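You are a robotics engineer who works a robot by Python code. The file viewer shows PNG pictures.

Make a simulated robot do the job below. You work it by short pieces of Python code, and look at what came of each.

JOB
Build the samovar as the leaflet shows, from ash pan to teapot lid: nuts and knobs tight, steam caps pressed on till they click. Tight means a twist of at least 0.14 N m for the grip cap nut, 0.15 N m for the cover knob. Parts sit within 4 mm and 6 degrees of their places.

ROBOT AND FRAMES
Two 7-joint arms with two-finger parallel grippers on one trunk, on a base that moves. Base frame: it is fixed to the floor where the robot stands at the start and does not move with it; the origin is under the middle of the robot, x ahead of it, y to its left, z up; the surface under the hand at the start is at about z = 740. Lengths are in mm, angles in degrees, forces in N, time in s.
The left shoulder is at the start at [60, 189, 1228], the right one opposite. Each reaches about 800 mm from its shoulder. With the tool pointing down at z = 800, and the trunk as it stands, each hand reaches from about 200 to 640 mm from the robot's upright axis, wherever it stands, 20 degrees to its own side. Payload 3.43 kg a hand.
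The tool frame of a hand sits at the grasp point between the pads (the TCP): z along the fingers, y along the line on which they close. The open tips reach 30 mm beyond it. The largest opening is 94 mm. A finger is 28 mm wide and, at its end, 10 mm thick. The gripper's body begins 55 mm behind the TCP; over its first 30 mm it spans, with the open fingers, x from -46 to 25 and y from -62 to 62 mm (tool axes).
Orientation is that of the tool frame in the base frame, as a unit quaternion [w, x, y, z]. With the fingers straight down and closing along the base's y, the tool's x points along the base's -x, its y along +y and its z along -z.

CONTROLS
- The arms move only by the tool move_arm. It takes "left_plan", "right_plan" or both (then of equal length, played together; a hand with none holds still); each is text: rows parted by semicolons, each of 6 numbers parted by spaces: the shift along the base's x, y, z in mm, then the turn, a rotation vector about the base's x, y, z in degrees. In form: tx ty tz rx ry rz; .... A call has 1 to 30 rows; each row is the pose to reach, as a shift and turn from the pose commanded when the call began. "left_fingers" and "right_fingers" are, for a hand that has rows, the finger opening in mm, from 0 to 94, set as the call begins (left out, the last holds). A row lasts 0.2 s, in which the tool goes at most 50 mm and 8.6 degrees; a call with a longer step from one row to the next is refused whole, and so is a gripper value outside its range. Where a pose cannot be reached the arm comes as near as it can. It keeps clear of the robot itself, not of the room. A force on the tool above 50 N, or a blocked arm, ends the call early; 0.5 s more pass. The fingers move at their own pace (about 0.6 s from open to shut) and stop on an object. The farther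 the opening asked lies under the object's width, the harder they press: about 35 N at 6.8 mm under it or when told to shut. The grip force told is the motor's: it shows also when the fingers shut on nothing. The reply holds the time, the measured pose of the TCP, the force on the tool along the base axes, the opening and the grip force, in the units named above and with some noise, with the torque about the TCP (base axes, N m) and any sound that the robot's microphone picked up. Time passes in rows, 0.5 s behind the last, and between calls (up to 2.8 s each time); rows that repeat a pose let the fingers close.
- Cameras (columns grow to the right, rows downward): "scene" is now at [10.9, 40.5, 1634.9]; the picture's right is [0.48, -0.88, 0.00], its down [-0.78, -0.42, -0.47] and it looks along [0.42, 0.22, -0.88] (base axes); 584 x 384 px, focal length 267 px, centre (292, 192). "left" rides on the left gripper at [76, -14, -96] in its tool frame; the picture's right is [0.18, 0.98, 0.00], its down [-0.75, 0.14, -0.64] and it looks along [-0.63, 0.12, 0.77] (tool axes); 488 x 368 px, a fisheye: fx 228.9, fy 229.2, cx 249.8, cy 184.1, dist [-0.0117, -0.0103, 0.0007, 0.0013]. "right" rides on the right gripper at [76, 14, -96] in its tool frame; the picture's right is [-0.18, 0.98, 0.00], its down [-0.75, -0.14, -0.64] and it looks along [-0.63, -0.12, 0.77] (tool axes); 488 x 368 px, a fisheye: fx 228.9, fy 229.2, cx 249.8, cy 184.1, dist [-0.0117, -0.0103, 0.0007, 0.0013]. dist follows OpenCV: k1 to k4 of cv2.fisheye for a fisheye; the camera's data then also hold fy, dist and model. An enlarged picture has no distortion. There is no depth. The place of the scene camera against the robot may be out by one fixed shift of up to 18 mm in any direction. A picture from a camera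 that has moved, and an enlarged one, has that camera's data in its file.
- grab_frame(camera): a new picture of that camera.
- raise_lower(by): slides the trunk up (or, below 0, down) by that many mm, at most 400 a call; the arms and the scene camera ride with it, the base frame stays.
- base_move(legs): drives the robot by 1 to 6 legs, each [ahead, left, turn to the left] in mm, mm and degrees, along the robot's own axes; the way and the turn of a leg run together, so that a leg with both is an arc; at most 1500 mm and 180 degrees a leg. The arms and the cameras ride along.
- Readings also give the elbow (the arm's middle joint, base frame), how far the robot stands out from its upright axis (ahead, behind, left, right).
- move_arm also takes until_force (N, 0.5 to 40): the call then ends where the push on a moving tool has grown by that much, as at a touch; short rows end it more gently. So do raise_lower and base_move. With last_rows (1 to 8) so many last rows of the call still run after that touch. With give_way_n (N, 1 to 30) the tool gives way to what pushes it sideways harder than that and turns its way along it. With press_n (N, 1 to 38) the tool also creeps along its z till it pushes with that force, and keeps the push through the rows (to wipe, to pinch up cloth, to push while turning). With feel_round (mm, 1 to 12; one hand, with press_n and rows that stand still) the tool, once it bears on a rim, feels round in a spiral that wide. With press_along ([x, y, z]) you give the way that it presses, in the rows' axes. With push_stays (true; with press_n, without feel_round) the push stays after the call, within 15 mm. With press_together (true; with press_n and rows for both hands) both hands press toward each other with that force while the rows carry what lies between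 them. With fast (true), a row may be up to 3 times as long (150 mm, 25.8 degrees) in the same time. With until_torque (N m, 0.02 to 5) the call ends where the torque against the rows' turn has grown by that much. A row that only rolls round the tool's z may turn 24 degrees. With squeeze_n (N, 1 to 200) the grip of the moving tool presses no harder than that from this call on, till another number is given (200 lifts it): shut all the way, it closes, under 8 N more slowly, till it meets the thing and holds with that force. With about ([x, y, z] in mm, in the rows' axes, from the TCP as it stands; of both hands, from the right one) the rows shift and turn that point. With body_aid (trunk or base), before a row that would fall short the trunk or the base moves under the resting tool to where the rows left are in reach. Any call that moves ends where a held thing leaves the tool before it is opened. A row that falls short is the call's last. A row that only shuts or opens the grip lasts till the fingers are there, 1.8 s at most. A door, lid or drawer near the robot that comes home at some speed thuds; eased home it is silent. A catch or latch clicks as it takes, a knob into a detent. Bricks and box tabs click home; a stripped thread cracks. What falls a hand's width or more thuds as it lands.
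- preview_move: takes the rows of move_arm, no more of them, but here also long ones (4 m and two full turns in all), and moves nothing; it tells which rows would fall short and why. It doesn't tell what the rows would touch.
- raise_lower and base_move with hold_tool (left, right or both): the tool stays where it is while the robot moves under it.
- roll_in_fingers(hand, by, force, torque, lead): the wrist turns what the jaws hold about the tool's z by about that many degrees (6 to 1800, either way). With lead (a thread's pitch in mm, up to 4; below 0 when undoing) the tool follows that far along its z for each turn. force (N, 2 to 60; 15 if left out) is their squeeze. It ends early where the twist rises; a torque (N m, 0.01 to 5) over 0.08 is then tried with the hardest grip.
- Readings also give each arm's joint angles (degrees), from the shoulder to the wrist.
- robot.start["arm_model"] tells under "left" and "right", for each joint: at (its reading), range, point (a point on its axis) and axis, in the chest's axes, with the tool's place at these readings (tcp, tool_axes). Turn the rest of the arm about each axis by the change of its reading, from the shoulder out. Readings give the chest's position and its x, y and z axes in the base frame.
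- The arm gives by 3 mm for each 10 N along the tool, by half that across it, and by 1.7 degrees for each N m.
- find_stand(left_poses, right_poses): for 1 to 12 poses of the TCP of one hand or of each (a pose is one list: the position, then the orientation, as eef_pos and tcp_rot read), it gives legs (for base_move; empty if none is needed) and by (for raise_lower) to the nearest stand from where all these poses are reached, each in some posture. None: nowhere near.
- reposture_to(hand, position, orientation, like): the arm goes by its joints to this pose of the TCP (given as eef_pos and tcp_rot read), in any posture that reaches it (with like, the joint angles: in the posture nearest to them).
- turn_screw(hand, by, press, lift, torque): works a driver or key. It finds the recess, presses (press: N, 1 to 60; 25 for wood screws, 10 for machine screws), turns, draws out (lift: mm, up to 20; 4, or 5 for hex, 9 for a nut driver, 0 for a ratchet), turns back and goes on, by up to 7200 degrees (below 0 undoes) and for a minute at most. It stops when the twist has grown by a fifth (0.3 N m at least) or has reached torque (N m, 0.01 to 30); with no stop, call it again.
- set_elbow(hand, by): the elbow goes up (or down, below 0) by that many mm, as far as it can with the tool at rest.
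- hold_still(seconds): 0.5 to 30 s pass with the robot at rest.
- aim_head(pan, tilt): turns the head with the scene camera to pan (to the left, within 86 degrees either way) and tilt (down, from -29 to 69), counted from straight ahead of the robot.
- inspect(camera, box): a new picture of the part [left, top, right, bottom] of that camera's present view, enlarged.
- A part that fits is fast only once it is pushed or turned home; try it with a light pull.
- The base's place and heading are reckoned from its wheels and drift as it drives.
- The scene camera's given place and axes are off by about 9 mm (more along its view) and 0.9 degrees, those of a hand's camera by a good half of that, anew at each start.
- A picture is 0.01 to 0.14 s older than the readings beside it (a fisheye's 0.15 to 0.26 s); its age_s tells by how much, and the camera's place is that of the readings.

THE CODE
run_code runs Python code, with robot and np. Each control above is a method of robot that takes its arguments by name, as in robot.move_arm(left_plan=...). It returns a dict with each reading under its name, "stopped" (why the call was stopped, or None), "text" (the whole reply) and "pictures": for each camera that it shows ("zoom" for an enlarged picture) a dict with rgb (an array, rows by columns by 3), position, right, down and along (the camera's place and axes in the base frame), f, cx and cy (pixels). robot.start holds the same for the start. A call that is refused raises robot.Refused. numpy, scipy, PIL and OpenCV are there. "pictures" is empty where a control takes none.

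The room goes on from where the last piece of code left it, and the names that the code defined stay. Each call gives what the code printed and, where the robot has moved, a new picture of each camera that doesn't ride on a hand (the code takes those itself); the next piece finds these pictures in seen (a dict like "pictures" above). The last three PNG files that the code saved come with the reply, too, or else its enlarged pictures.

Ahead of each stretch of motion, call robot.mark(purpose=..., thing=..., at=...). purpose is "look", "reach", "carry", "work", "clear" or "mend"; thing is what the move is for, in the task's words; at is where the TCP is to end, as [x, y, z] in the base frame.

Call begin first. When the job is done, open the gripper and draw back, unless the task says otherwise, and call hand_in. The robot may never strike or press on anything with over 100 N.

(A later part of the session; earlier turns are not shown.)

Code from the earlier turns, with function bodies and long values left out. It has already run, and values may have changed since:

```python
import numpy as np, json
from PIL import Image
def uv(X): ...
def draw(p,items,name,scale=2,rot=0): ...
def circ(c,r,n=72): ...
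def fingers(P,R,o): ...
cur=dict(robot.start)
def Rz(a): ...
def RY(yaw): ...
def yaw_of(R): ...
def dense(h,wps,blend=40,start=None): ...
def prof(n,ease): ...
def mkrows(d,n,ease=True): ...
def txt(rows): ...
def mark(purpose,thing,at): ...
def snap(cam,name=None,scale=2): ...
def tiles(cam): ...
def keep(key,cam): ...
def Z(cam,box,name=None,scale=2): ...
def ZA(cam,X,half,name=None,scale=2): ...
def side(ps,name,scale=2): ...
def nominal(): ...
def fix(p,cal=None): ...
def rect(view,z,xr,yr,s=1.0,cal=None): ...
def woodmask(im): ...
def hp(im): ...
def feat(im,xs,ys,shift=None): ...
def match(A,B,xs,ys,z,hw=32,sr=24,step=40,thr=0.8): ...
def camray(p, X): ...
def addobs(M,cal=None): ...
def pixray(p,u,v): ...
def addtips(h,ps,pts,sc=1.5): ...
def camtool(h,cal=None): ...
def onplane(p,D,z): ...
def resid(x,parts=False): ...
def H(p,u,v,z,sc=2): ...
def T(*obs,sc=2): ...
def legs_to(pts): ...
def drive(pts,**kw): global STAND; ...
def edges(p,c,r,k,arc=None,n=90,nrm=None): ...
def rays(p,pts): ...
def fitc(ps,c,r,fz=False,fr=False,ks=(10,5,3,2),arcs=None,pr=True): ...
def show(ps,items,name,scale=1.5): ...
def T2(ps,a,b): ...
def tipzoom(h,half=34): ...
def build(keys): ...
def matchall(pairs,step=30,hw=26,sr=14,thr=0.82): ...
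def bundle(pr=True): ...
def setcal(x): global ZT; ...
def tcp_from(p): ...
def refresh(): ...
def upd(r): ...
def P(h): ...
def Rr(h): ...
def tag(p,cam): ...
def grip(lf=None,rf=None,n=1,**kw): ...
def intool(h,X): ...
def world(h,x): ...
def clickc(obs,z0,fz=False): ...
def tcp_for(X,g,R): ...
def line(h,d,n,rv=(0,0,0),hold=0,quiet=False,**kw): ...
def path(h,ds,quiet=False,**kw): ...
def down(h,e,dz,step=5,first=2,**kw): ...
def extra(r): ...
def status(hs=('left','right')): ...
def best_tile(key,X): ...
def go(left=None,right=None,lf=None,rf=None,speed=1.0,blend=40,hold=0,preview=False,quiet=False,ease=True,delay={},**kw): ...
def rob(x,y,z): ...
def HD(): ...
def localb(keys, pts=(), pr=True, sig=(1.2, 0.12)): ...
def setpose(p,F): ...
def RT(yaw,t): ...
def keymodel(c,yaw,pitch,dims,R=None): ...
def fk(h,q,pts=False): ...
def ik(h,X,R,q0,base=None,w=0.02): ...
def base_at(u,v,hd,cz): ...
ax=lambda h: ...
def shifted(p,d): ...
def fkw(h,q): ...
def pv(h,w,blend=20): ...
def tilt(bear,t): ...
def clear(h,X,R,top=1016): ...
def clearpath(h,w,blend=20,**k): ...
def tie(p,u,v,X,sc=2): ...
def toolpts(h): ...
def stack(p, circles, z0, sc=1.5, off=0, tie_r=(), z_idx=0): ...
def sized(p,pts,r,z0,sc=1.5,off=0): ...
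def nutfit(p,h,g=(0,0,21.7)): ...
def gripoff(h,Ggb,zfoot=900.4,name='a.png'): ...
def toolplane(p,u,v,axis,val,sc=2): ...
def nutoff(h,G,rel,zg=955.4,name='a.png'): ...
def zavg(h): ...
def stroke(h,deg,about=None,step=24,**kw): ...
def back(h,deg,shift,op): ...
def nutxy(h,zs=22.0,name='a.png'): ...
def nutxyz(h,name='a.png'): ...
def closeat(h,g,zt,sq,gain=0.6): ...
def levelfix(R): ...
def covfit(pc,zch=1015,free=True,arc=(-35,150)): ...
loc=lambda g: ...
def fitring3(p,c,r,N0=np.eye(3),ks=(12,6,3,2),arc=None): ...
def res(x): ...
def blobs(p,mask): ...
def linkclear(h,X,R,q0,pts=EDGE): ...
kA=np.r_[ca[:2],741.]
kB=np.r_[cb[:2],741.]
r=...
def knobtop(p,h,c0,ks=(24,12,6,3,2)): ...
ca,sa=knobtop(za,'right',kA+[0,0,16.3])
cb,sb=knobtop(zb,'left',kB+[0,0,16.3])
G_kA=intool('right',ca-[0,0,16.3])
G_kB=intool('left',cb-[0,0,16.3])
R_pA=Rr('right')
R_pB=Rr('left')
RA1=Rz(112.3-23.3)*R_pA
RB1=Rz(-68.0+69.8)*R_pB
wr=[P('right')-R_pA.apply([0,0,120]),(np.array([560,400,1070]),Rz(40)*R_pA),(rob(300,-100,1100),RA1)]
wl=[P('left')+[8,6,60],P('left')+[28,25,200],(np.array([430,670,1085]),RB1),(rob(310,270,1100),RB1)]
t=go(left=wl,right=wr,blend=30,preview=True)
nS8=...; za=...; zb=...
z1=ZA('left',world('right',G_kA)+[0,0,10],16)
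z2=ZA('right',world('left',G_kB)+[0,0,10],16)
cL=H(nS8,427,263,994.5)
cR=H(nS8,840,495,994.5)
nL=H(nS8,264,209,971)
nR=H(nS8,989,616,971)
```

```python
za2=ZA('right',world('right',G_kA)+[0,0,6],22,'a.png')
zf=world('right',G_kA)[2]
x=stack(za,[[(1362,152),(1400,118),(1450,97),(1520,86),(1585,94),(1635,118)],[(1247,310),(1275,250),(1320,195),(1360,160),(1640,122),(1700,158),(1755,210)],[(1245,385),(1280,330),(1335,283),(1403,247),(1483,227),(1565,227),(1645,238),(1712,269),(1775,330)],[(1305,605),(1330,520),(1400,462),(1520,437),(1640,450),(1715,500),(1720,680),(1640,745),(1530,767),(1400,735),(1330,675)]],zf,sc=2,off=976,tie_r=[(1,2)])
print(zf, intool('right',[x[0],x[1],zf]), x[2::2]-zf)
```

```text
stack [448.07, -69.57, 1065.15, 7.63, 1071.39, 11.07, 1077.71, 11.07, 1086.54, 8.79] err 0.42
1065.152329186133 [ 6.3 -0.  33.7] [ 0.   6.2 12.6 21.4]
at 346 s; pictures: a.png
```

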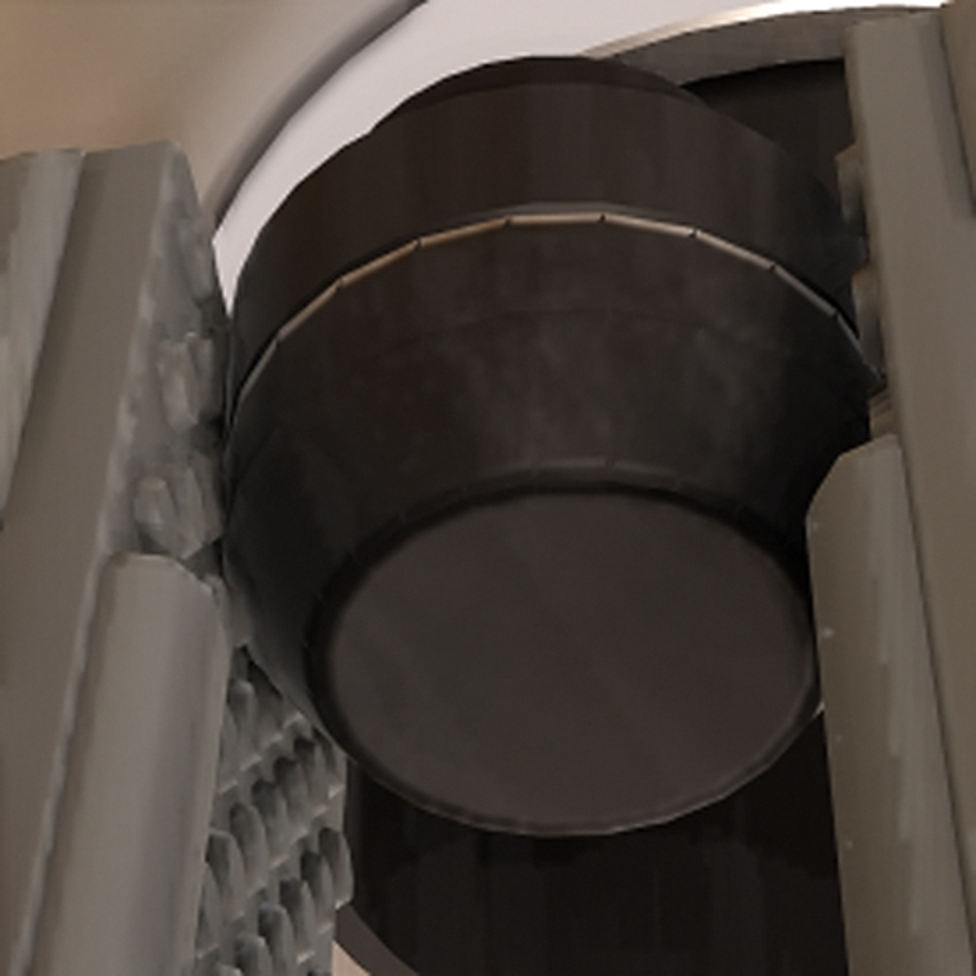

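```python
G_kA=intool('right',[x[0],x[1],zf])
AX=np.array([408.7,11.6,0.]); HL=108.4; dH=np.array([np.cos(np.radians(HL)),np.sin(np.radians(HL)),0])
cR=AX-63.6*dH+[0,0,994.5]; cL=AX+63.6*dH+[0,0,994.5]
X1=tcp_for(cR+[0,0,20],G_kA,Rr('right')); print(X1)
mark('carry','cover knob',X1-[0,0,25])
go(right=[X1+[4,-6,18],X1],blend=10,speed=0.6)
p=ZA('right',cR+[0,0,14],44,'a.png')
```

```text
[ 429.2  -50.  1048.8]
right [ 428.9  -49.3 1049.4] eef [ 428.1  -52.8 1049.2] uv [ 379.2 -206.3 1049.4] yaw 109.2 z [-0.076, 0.21, -0.975] F [0.0, 0.3, -0.2] T [0.0, -0.01, 0.01] open 21.6 g 20.3 j [-18, -7, 41, 124, 36, 21, -102] elz 1488.1
t 346.8 base [138.3, -95.7, 22.3] chest z 1218.7
at 347 s; pictures: scene, a.png
```

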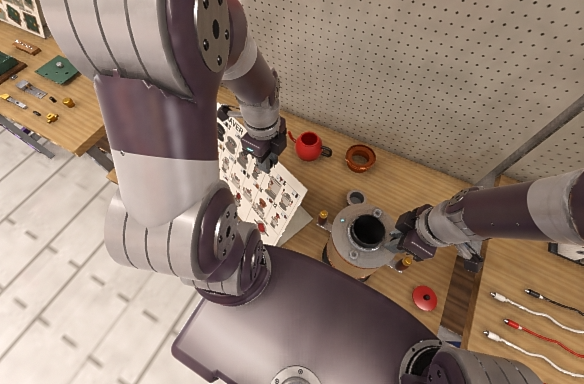

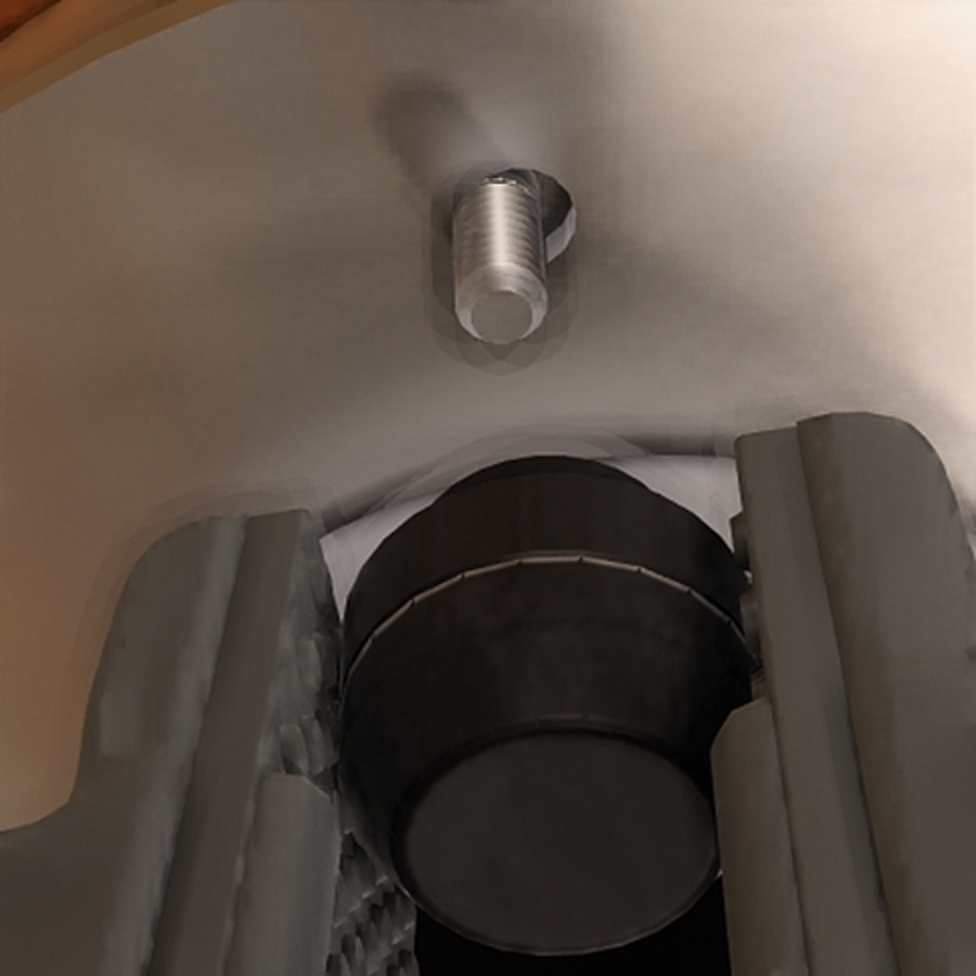

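```python
pw=ZA('right',cR+[0,0,0],110)
cy=HL+180
ce,re=fitc([pw],AX+[0,0,983],82.7,fr=True,ks=(10,5,3,2),arcs=[(cy-50,cy+50)])
cc_,rcc=fitc([pw],AX+[0,0,1015],35.7,fr=True,ks=(14,7,3,2))
show([pw],[circ(ce,82.7),circ(cc_,35.7)],'a.png',2)
kf=world('right',G_kA)
for z in (994.5,): st=H(p,502,315,z); print('stud',st,'stud-knob',st-kf, 'radial',(st-kf)@dH)
hh,rh=fitc([p],H(p,515,220,983),3.7,fz=True,ks=(5,3,2),arcs=[(cy-10,cy+130)])
sz=ZA('scene',cR+[0,0,15],14)
show([sz],[circ(kf+[0,0,6.2],11.07,40),circ(kf+[0,0,12.6],11.07,40),circ(kf,7.6,30),circ(cR,2,21)],'b.png',2)
```

```text
circle [409.79, 13.31, 980.53] r 82.70 n 85 inl 0.93 med 0.09
circle [402.07, 6.51, 1018.24] r 35.70 n 45 inl 0.67 med 0.30
stud [430.5 -49.9 994.5] stud-knob [  2.1  -1.9 -20.7] radial -2.5030726000523216
circle [428.75, -48.42, 983.0] r 4.37 n 68 inl 1.00 med 0.09
at 347 s; pictures: a.png, b.png
```

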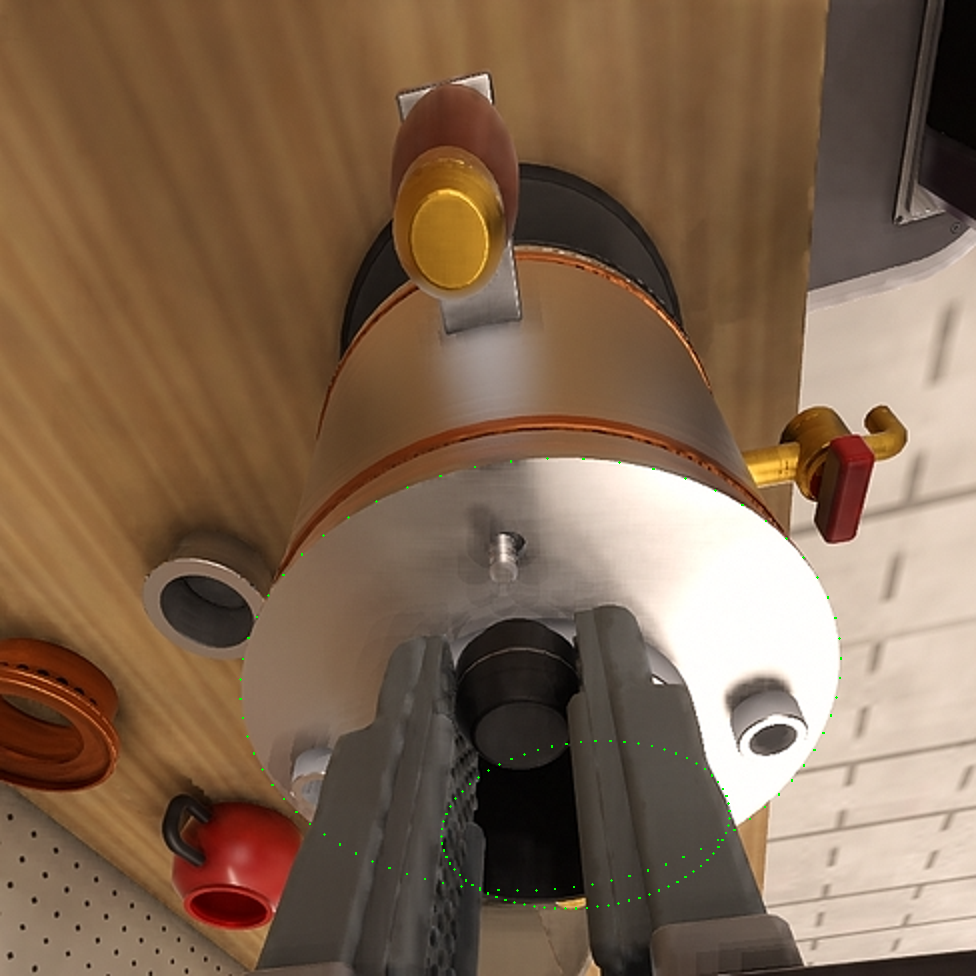

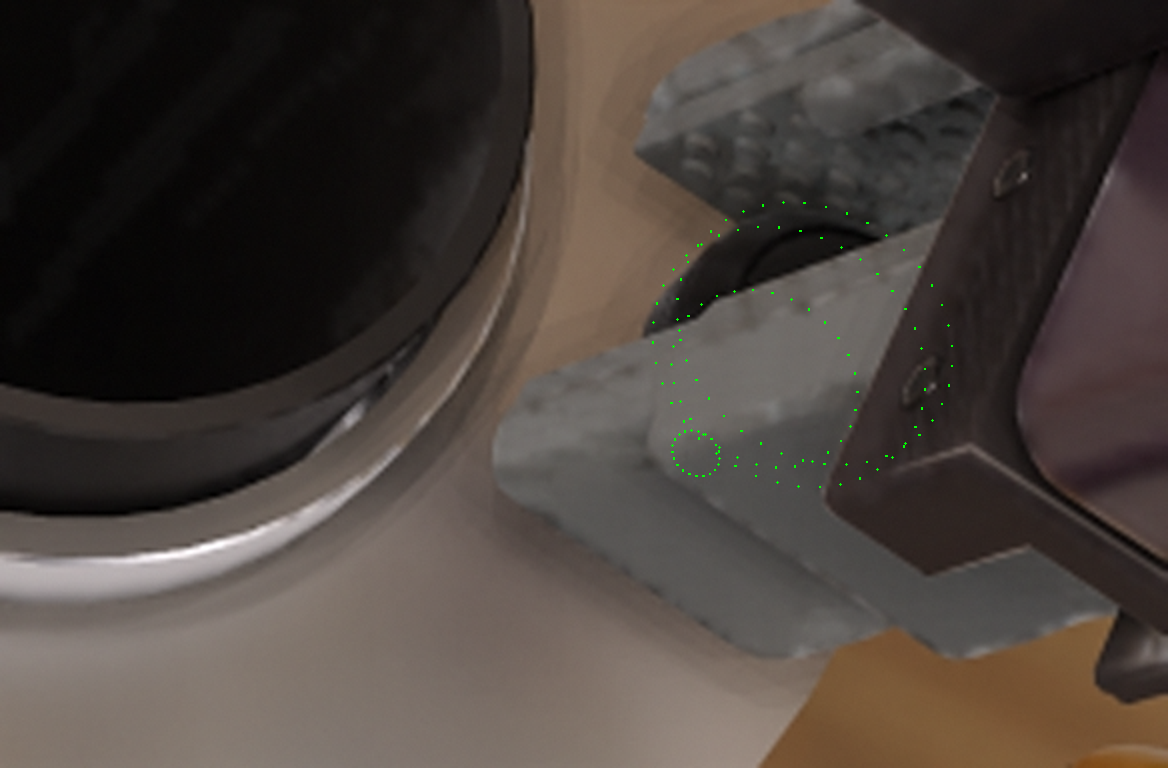

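```python
def refs(h,nut,cy):
    pw=ZA(h,AX+(nut-AX)*[.55,.55,0]+[0,0,990],110)
    ce,_=fitc([pw],AX+[0,0,980.5],82.7,fr=True,ks=(10,5,3,2),arcs=[(cy-45,cy+45)],pr=False); dz=ce[2]-980.5
    pn=ZA(h,nut,16); cn,rn=fitc([pn],nut+[0,0,dz],6.7,fz=True,ks=(40,20,10,4,2),pr=False)
    print('rim',np.round(ce,2),'nut',np.round(cn,2),round(rn,2)); return ce,cn,pn
ce0,cn0,pn=refs('right',nR,HL+180)
st=H(p,502,315,994.5+ce0[2]-980.5); relR=(st-ce0,st-cn0)
e=st-world('right',G_kA); print(e)
down('right',e,17.5,step=6,first=2)
ce,cn,pn=refs('right',nR,HL+180); kf=world('right',G_kA); print(ce+relR[0]-kf,cn+relR[1]-kf)
p=ZA('right',cR+[0,0,4],44); show([p,pn],[circ(cn,6.7,30),circ(cn+relR[1]-[0,0,11.5],3,21)],'a.png',2)
```

```text
rim [409.9  12.8 981.6] nut [446.4 -97.4 972.1] 6.36
[  2.2  -2.7 -19.6]
right [ 430.2  -52.6 1031.6] eef [ 430.2  -53.4 1031. ] uv [ 379.1 -209.9 1031.6] yaw 109.2 z [-0.076, 0.212, -0.974] F [0.2, 0.3, -0.4] T [-0.02, 0.04, -0.01] open 21.6 g 20.0 j [-17, -6, 46, 121, 40, 19, -108] elz 1474.5
t 347.9 base [138.3, -95.8, 22.3] chest z 1218.7
rim [412.3   9.  987.9] nut [444.7 -98.5 978.4] 7.27
[ 3.4 -3.3  4.6] [-0.7 -0.6  4.6]
at 348 s; pictures: scene, a.png
```

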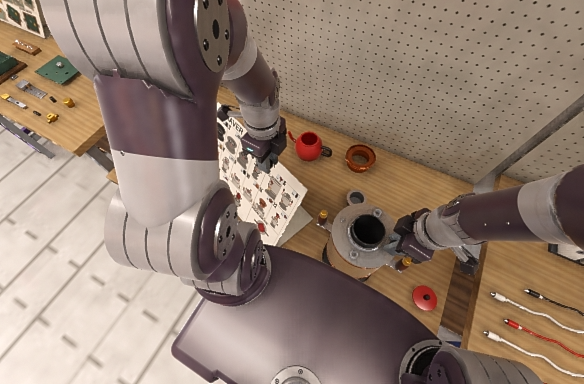

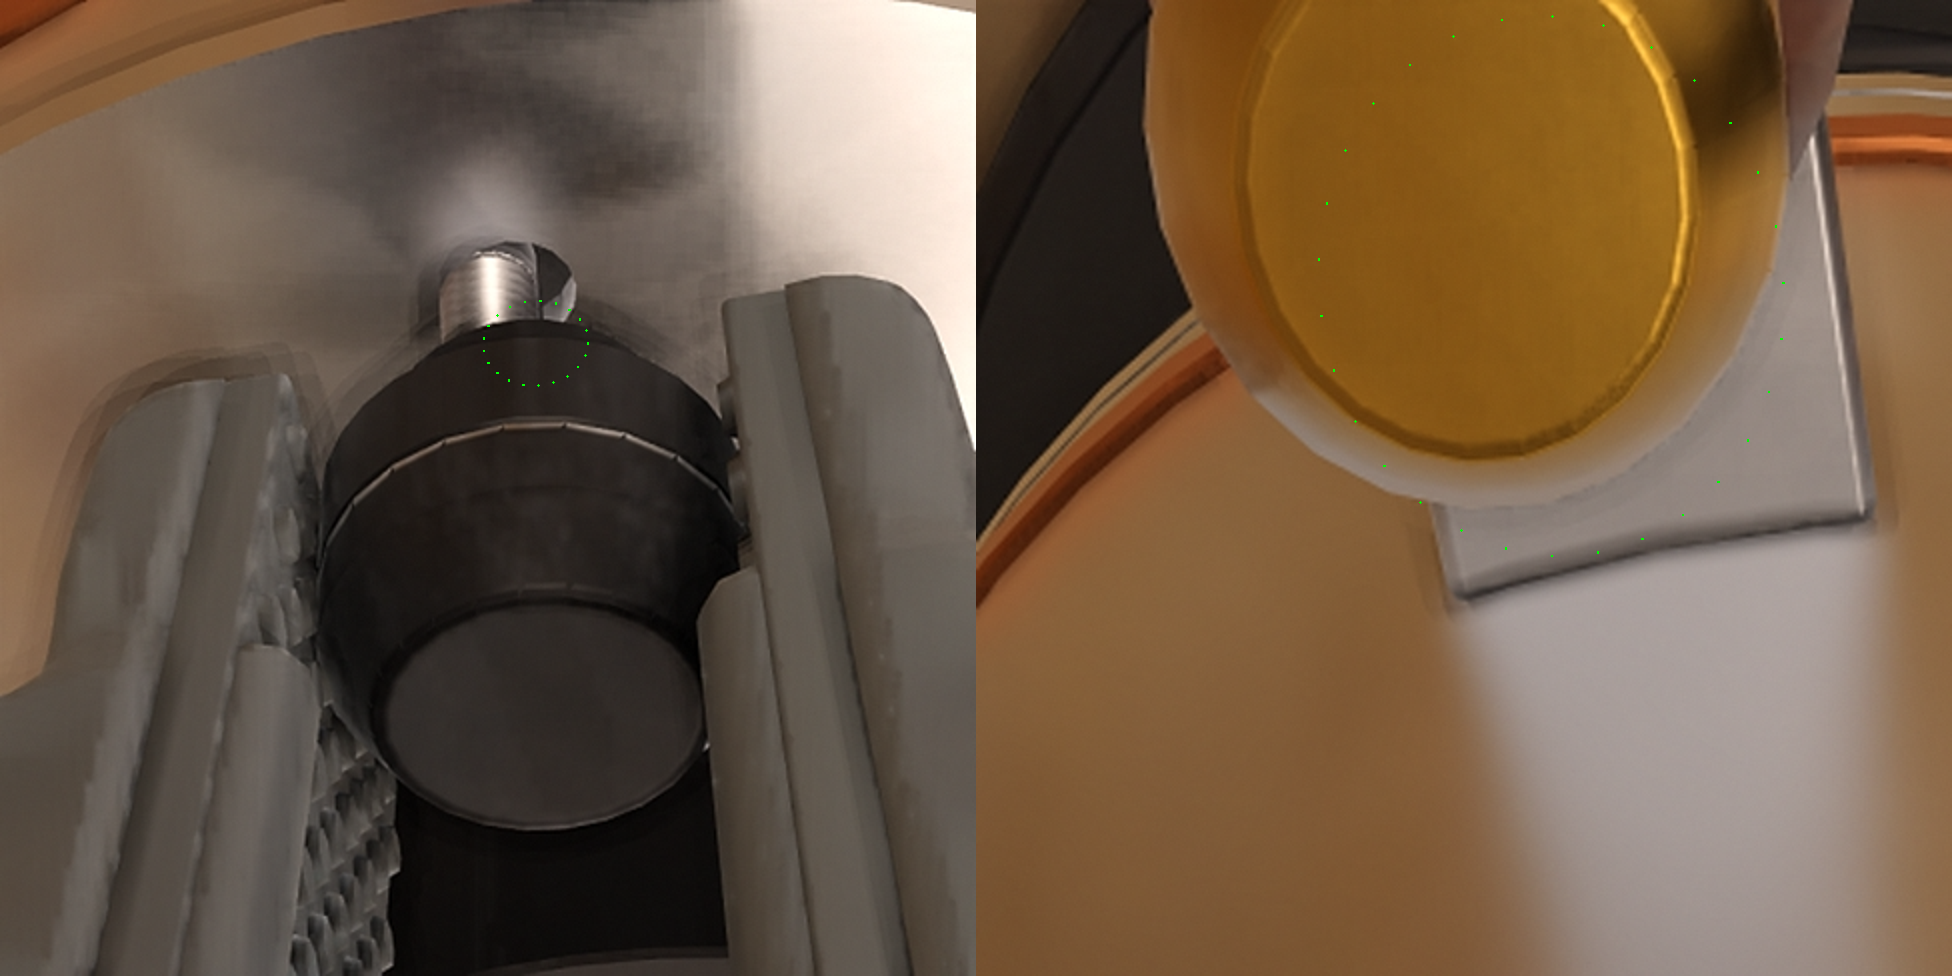

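```python
im=Image.fromarray(pw['rgb']).crop((232,255,272,300)).resize((800,900),Image.BICUBIC); im.save('b.png')
p=ZA('right',cR+[0,0,-6],14,'a.png')
```

```text
at 348 s; pictures: b.png, a.png
```

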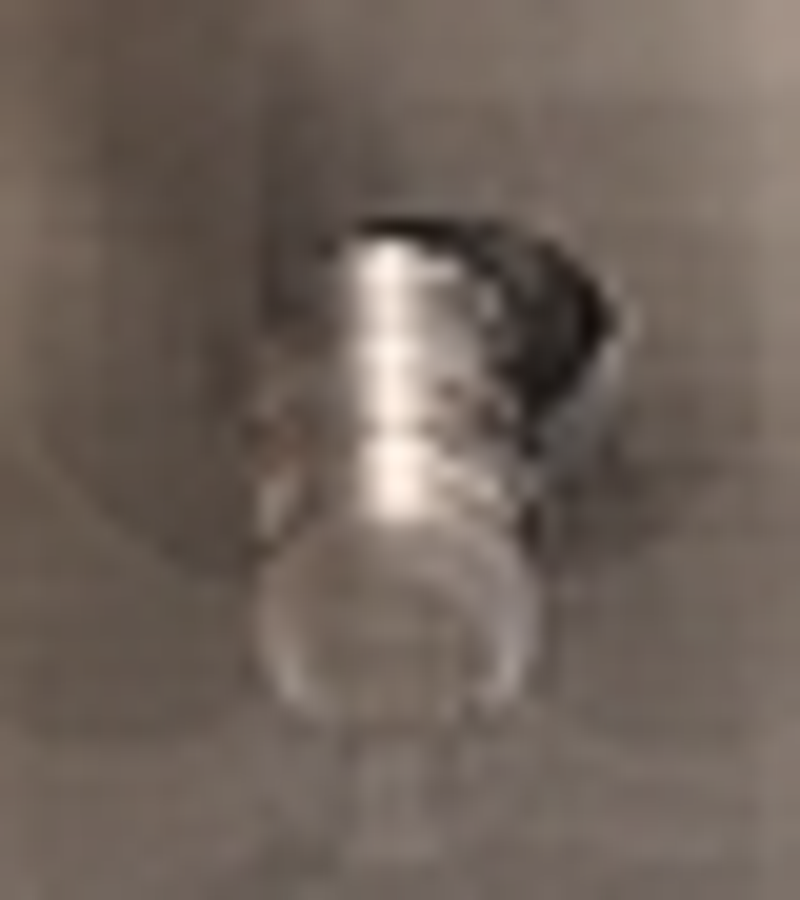

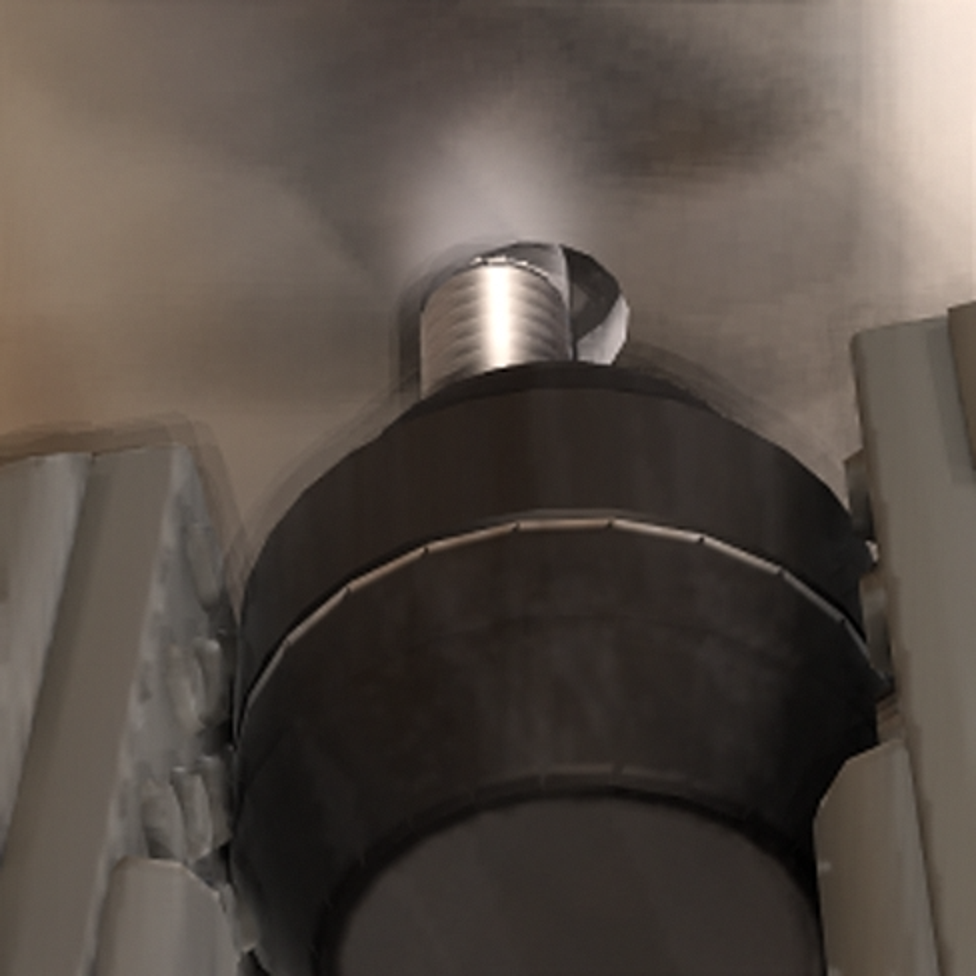

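```python
S0=H(pw,251.9,287.5,994.5,1); E0=H(pw,254.5,265.9,983,1); print(S0,E0,(S0-E0)@dH)
kf=world('right',G_kA); tH=np.array([dH[1],-dH[0],0])
for dz in (-1,0,1):
    E1=H(p,535,240,983+dz); a=H(p,421,345,986+dz); b=H(p,571,335,986+dz)
    rad=(E1-kf)@dH+(S0-E0)@dH; m=(a+b)/2; 
    o=fix(p)['position']; m=m+(m-o)*[1,1,0]*((rad-(m-kf)@dH)/((m-o)@dH))
    print(dz,'radial',round(rad,2),'tang',round((m-kf)@tH,2),'w',np.linalg.norm(a-b).round(2),'gap',round(kf[2]-994.5-dz,1))
```

```text
[430.5 -50.1 994.5] [429.5 -52.9 983. ] 2.3895629410846086
-1 radial 0.93 tang 1.9 w 5.81 gap 3.8
0 radial 0.21 tang 1.81 w 5.76 gap 2.8
1 radial -0.5 tang 1.71 w 5.71 gap 1.8
at 348 s; pictures: none, as the robot has not moved
```

```python
path('right',[[*(tH*0.8)[:2],-0.3],[*(tH*1.5)[:2],-0.6]])
p=ZA('right',world('right',G_kA)+[0,0,-8],14,'a.png')
```

```text
right [ 431.5  -53.5 1030.5] eef [ 431.2  -53.7 1032.6] uv [ 380.  -211.2 1030.5] yaw 109.2 z [-0.078, 0.212, -0.974] F [-0.4, -1.0, 0.2] T [-0.03, -0.03, -0.04] open 21.6 g 20.6 j [-16, -6, 46, 120, 40, 20, -108] elz 1474.7
t 348.5 base [138.3, -95.8, 22.3] chest z 1218.7
at 349 s; pictures: scene, a.png
```

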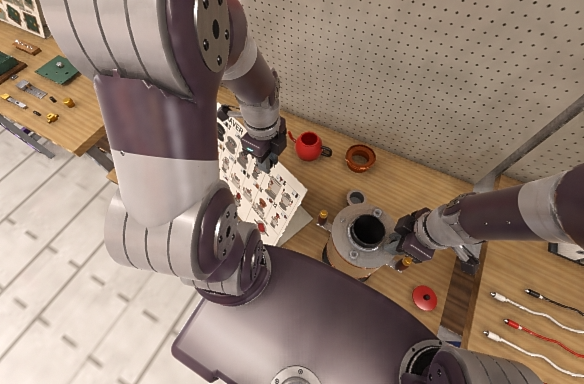

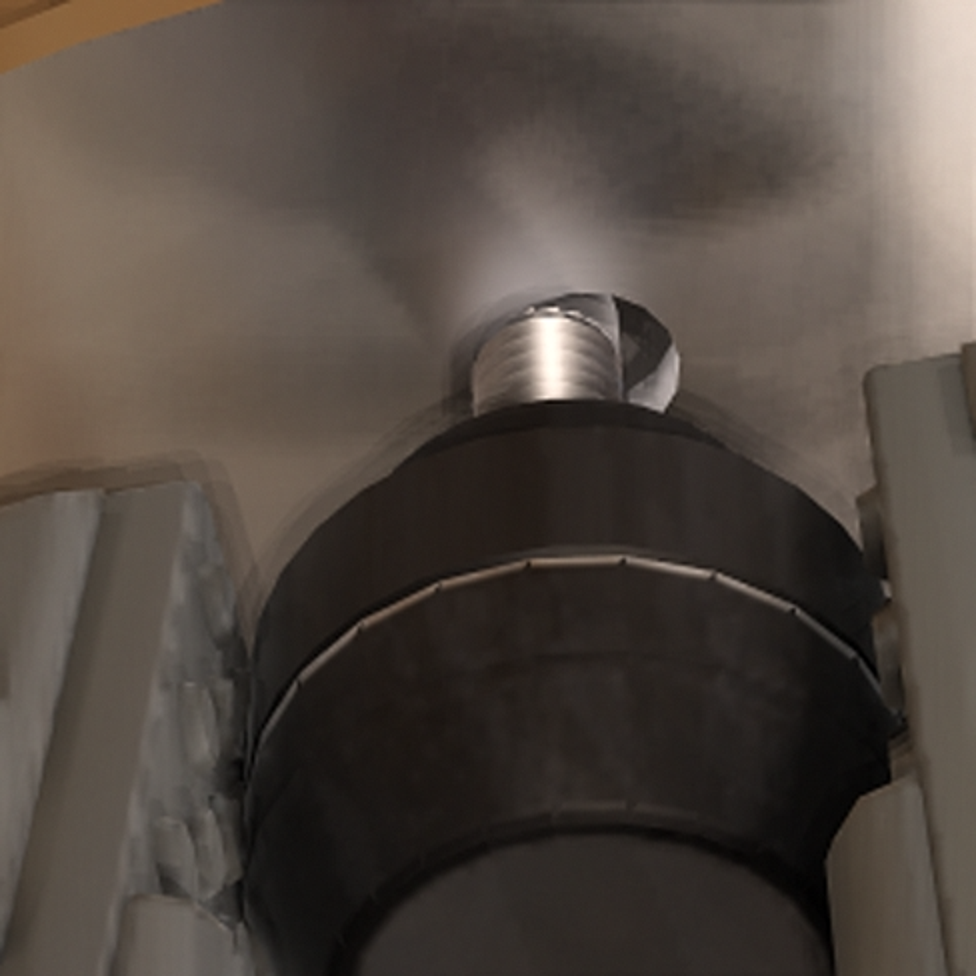

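```python
down('right',tH*0.1,12,step=2,first=1,until_force=3.5)
print(world('right',G_kA),zavg('right'))
p=ZA('right',world('right',G_kA)+[0,0,0],44,'a.png')
```

```text
>> stopped in row 3 (right hand): the force on the tool changed by as much as was asked; the commanded pose now lies on the row's line, as far along as the tool got
right [ 433.   -52.2 1027.8] eef [ 432.5  -53.7 1028. ] uv [ 381.9 -210.7 1027.8] yaw 109.3 z [-0.077, 0.211, -0.974] F [-0.3, 0.2, -0.3] T [-0.01, 0.01, 0.03] open 21.6 g 20.3 j [-16, -6, 47, 120, 40, 19, -109] elz 1472.0
t 349.7 base [138.3, -95.8, 22.3] chest z 1218.6
[432.5 -50.9 993.5] 1027.9070025257242
at 350 s; pictures: scene, a.png
```

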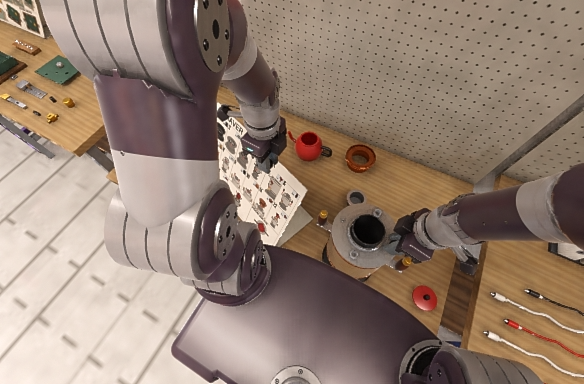

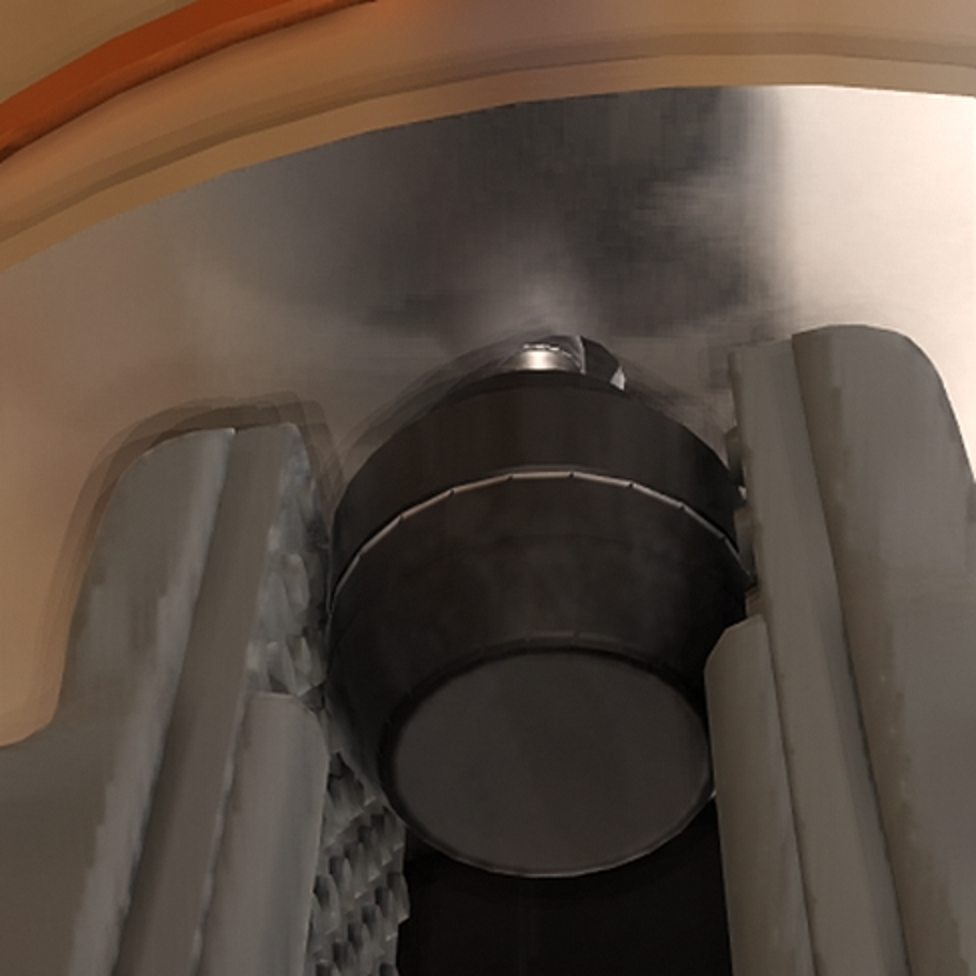

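```python
kf=world('right',G_kA)
for zc in (982,983,984):
    S0=H(pw,251.9,287.5,kf[2],1); E0=H(pw,254.5,265.9,zc,1); E1=H(p,560,335,zc)
    print(zc,'radial',round((E1-kf)@dH+(S0-E0)@dH,2),'stud-hole centre',round((S0-E0)@dH-3.7,2))
ce,_=fitc([p],AX+[0,0,983],82.7,fz=True,fr=True,ks=(30,15,6,3),arcs=[(HL+160,HL+200)])
print((ce-kf)@dH, (H(p,500,110,983)-kf)@dH)
x2=stack(p,[[(432,406),(470,380),(540,368),(600,378),(640,394)],[(335,510),(360,463),(400,425),(680,420),(725,465)],[(335,590),(362,550),(402,513),(455,488),(513,474),(572,473),(632,483),(687,504),(733,545)],[(380,760),(400,700),(460,655),(550,633),(640,645),(690,685),(690,825),(630,865),(555,878),(460,858),(400,810)]],kf[2],sc=2,tie_r=[(1,2)]); print(intool('right',[x2[0],x2[1],kf[2]]),x2[2::2]-kf[2])
sz=ZA('scene',cR+[0,0,8],14)
show([sz],[circ(kf+[0,0,6.2],11.07,40),circ(kf+[0,0,12.6],11.07,40),circ(AX+[0,0,1015],35.7,200),circ(AX+[0,0,1015],38.8,200)],'b.png',2)
```

```text
982 radial 1.74 stud-hole centre -1.26
983 radial 1.59 stud-hole centre -0.66
984 radial 1.44 stud-hole centre -0.06
circle [411.25, 11.75, 983.0] r 82.70 n 84 inl 1.00 med 0.03
66.17745118742188 -16.29845070494991
stack [432.23, -50.04, 993.54, 8.49, 998.75, 11.56, 1005.67, 11.56, 1014.39, 8.86] err 0.35
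[ 5.4 -0.1 33.9] [ 0.   5.2 12.1 20.8]
at 350 s; pictures: b.png
```

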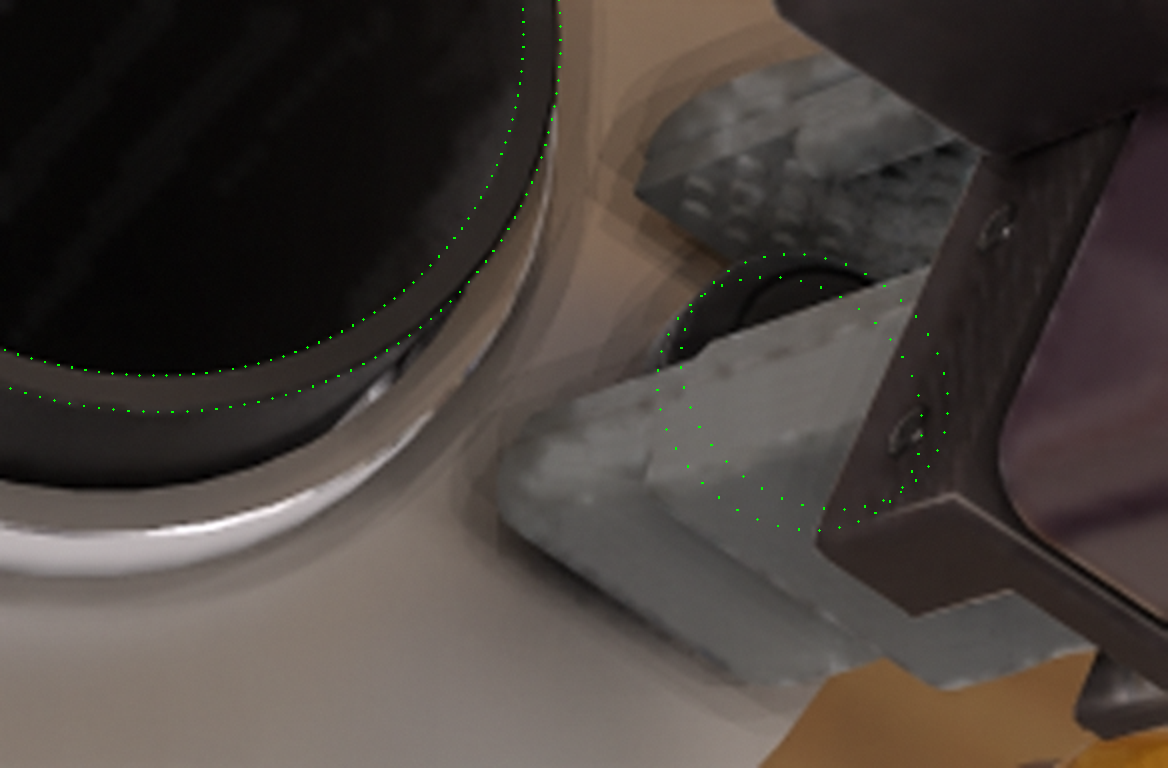

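```python
e=dH*2.3
path('right',[[*(e*0.5)[:2],0.5],[*e[:2],0.5],[*e[:2],-1.5],[*e[:2],-3.5],[*e[:2],-5.5],[*e[:2],-7.5],[*e[:2],-9]],until_force=3.5)
kf=world('right',G_kA); print(kf,zavg('right'))
p=ZA('right',kf,44,'a.png')
sz=ZA('scene',cR+[0,0,8],14)
show([sz],[circ(cR*[1,1,0]+[0,0,kf[2]+6.2],11.3,40),circ(cR*[1,1,0]+[0,0,kf[2]+16],10.7,40),circ(cR*[1,1,0]+[0,0,kf[2]+21.2],8.8,40),circ(AX+[0,0,1015],35.7,200)],'b.png',2)
```

```text
>> stopped in row 7 (right hand): the force on the tool changed by as much as was asked; the commanded pose now lies on the row's line, as far along as the tool got
right [ 431.7  -50.7 1021.3] eef [ 431.5  -51.8 1021.9] uv [ 381.3 -208.7 1021.3] yaw 109.2 z [-0.077, 0.212, -0.974] F [0.5, 0.6, -1.4] T [-0.01, -0.03, -0.01] open 21.6 g 19.9 j [-17, -6, 49, 118, 42, 18, -110] elz 1467.1
t 351.6 base [138.3, -95.8, 22.3] chest z 1218.6
[431.2 -49.3 987. ] 1021.582999422491
at 352 s; pictures: scene, a.png, b.png
```

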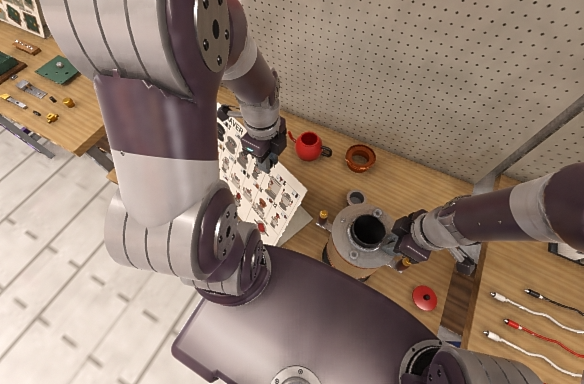

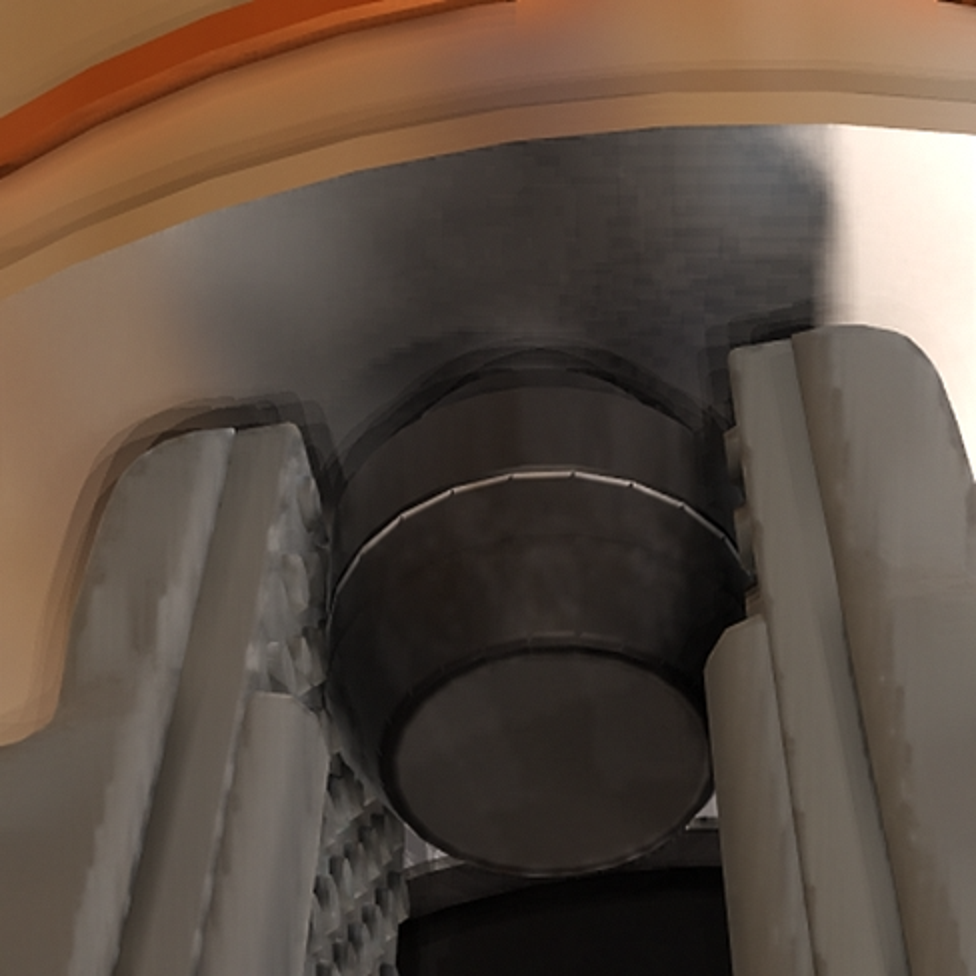

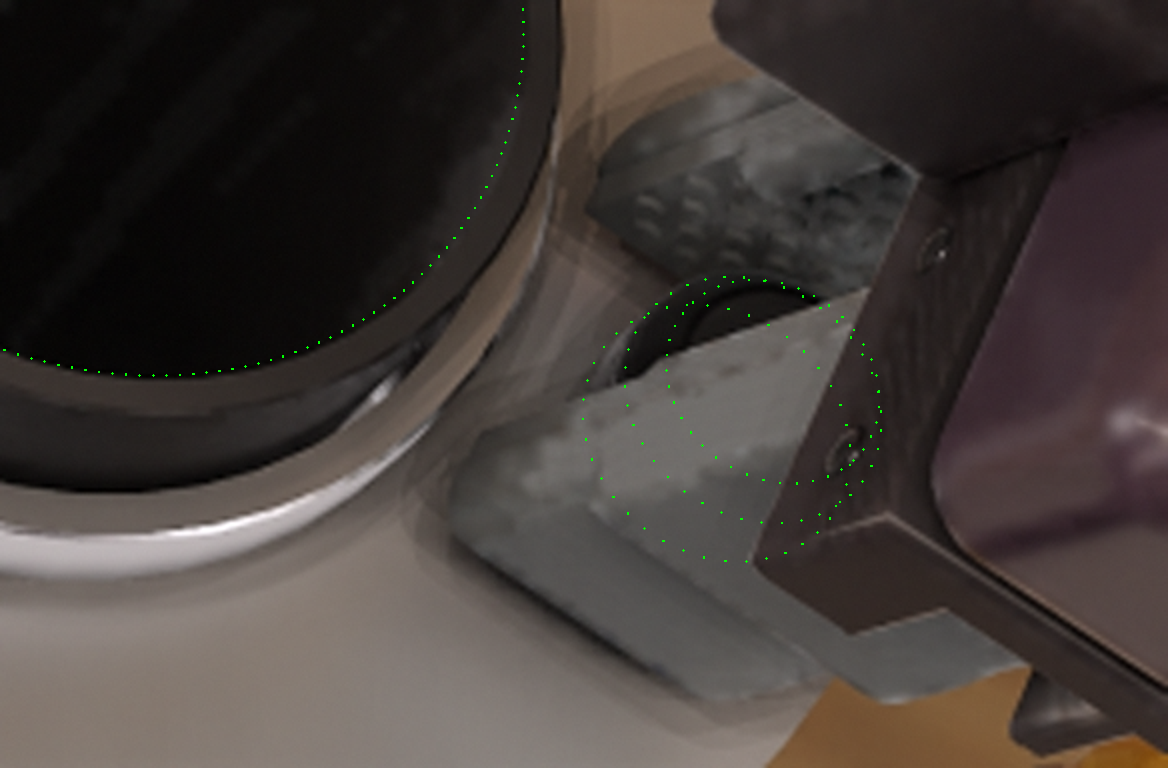

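```python
Pm=(P('right')+np.array(cur['right_eef_pos']))/2
kf=Pm+Rr('right').apply([5.8,0,33.8]); print(kf)
top=kf+[0,0,21.2]
mark('work','cover knob',top+[0,0,30])
d=top+[0,0,30+12]-Pm; R0=Rr('right'); rv=(RY(116)*R0.inv()).as_rotvec(degrees=True)
rows=[np.zeros(6),np.r_[0,0,3,0,0,0],np.r_[d*[.3,.3,.5],rv*.25],np.r_[d*[.7,.7,.85],rv*.65],np.r_[d,rv]]
r=upd(robot.move_arm(right_plan=txt(rows),right_fingers=28)); extra(r); status(('right',))
p=ZA('right',top,34)
c,s_=knobtop(p,'right',top); print(c,s_,intool('right',c))
show([p],[circ(c,8.85,40),circ(c-[0,0,8.8],11.3,40)],'a.png',2)
```

```text
[430.9 -49.4 987.3]
right [ 430.1  -48.8 1051.5] eef [ 430.1  -49.7 1052. ] uv [ 380.5 -206.4 1051.5] yaw 115.8 z [-0.003, -0.003, -1.0] F [0.4, -0.2, 0.0] T [-0.02, 0.02, 0.03] open 28.6 g 0.1 j [-27, 4, 26, 128, 0, 22, -66] elz 1496.3
t 353.3 base [138.3, -95.8, 22.3] chest z 1218.7
[ 432.4  -48.6 1008.5] 79 [ 0.8 -2.3 42.9]
at 353 s; pictures: scene, a.png
```

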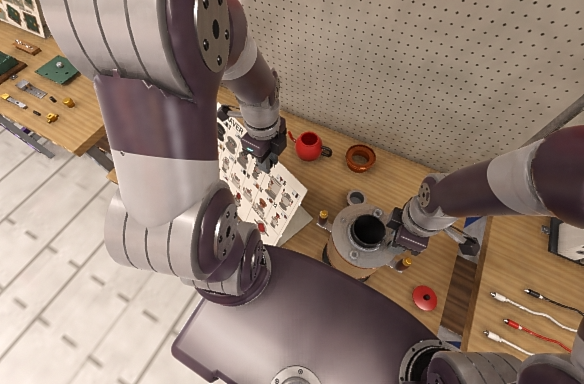

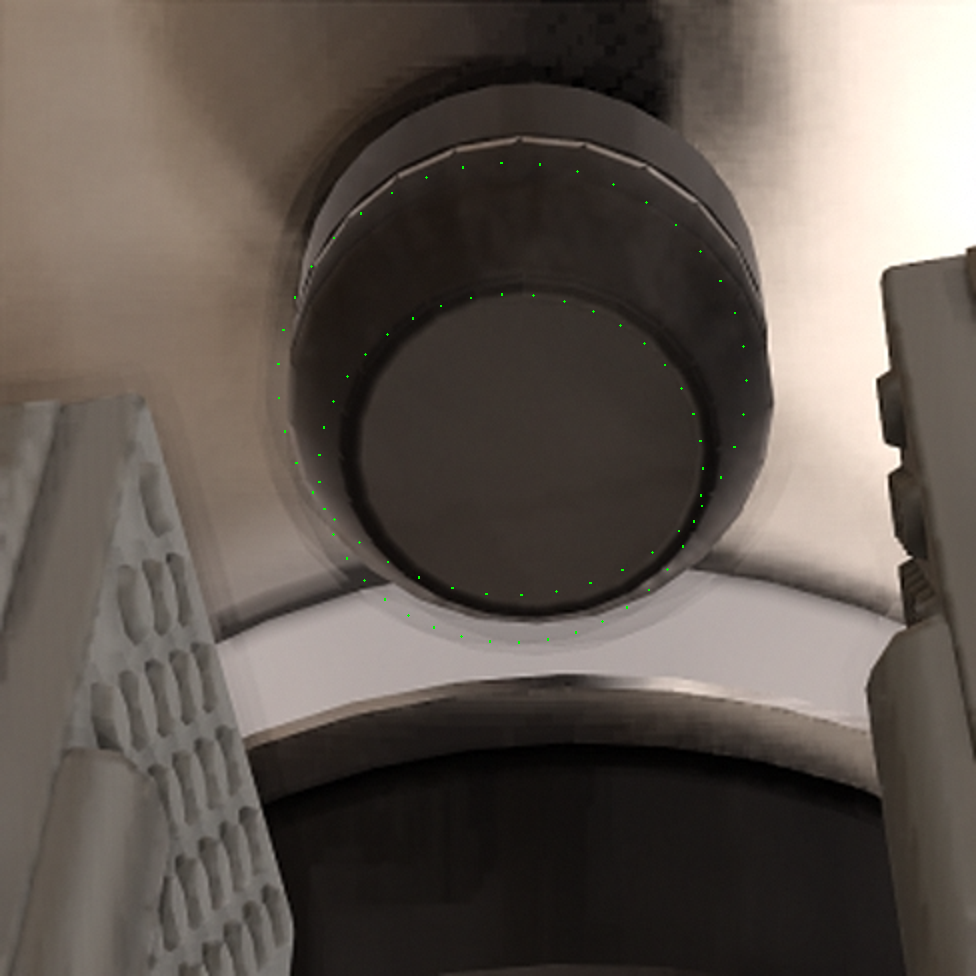

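```python
c,r_=fitc([p],H(p,529,452,top[2]),8.85,fz=True,ks=(3,2)); print(intool('right',c))
pk0=p
e=(c-P('right'))*[1,1,0]; print(e)
n=4; rows=[np.r_[e*(i+1)/n+[0,0,-2.2*(i+1)],0,0,94*(i+1)/n] for i in range(n)]
print(robot.preview_move(right_plan=txt(rows))['text'])
rows=[np.r_[e*0.2,0,0,10]]+[np.r_[e*(i+2)/5+[0,0,-1.0*i**1.9],0,0,10+84*(i+1)/n] for i in range(n)]
print(np.round(rows,1))
```

```text
circle [431.84, -50.0, 1008.55] r 8.69 n 87 inl 1.00 med 0.02
[ 1.8 -1.2 42.9]
[ 1.8 -1.2 -0. ]
every row is in reach
[[ 0.4 -0.2 -0.   0.   0.  10. ]
 [ 0.7 -0.5 -0.   0.   0.  31. ]
 [ 1.1 -0.7 -1.   0.   0.  52. ]
 [ 1.4 -0.9 -3.7  0.   0.  73. ]
 [ 1.8 -1.2 -8.1  0.   0.  94. ]]
at 353 s; pictures: scene
```

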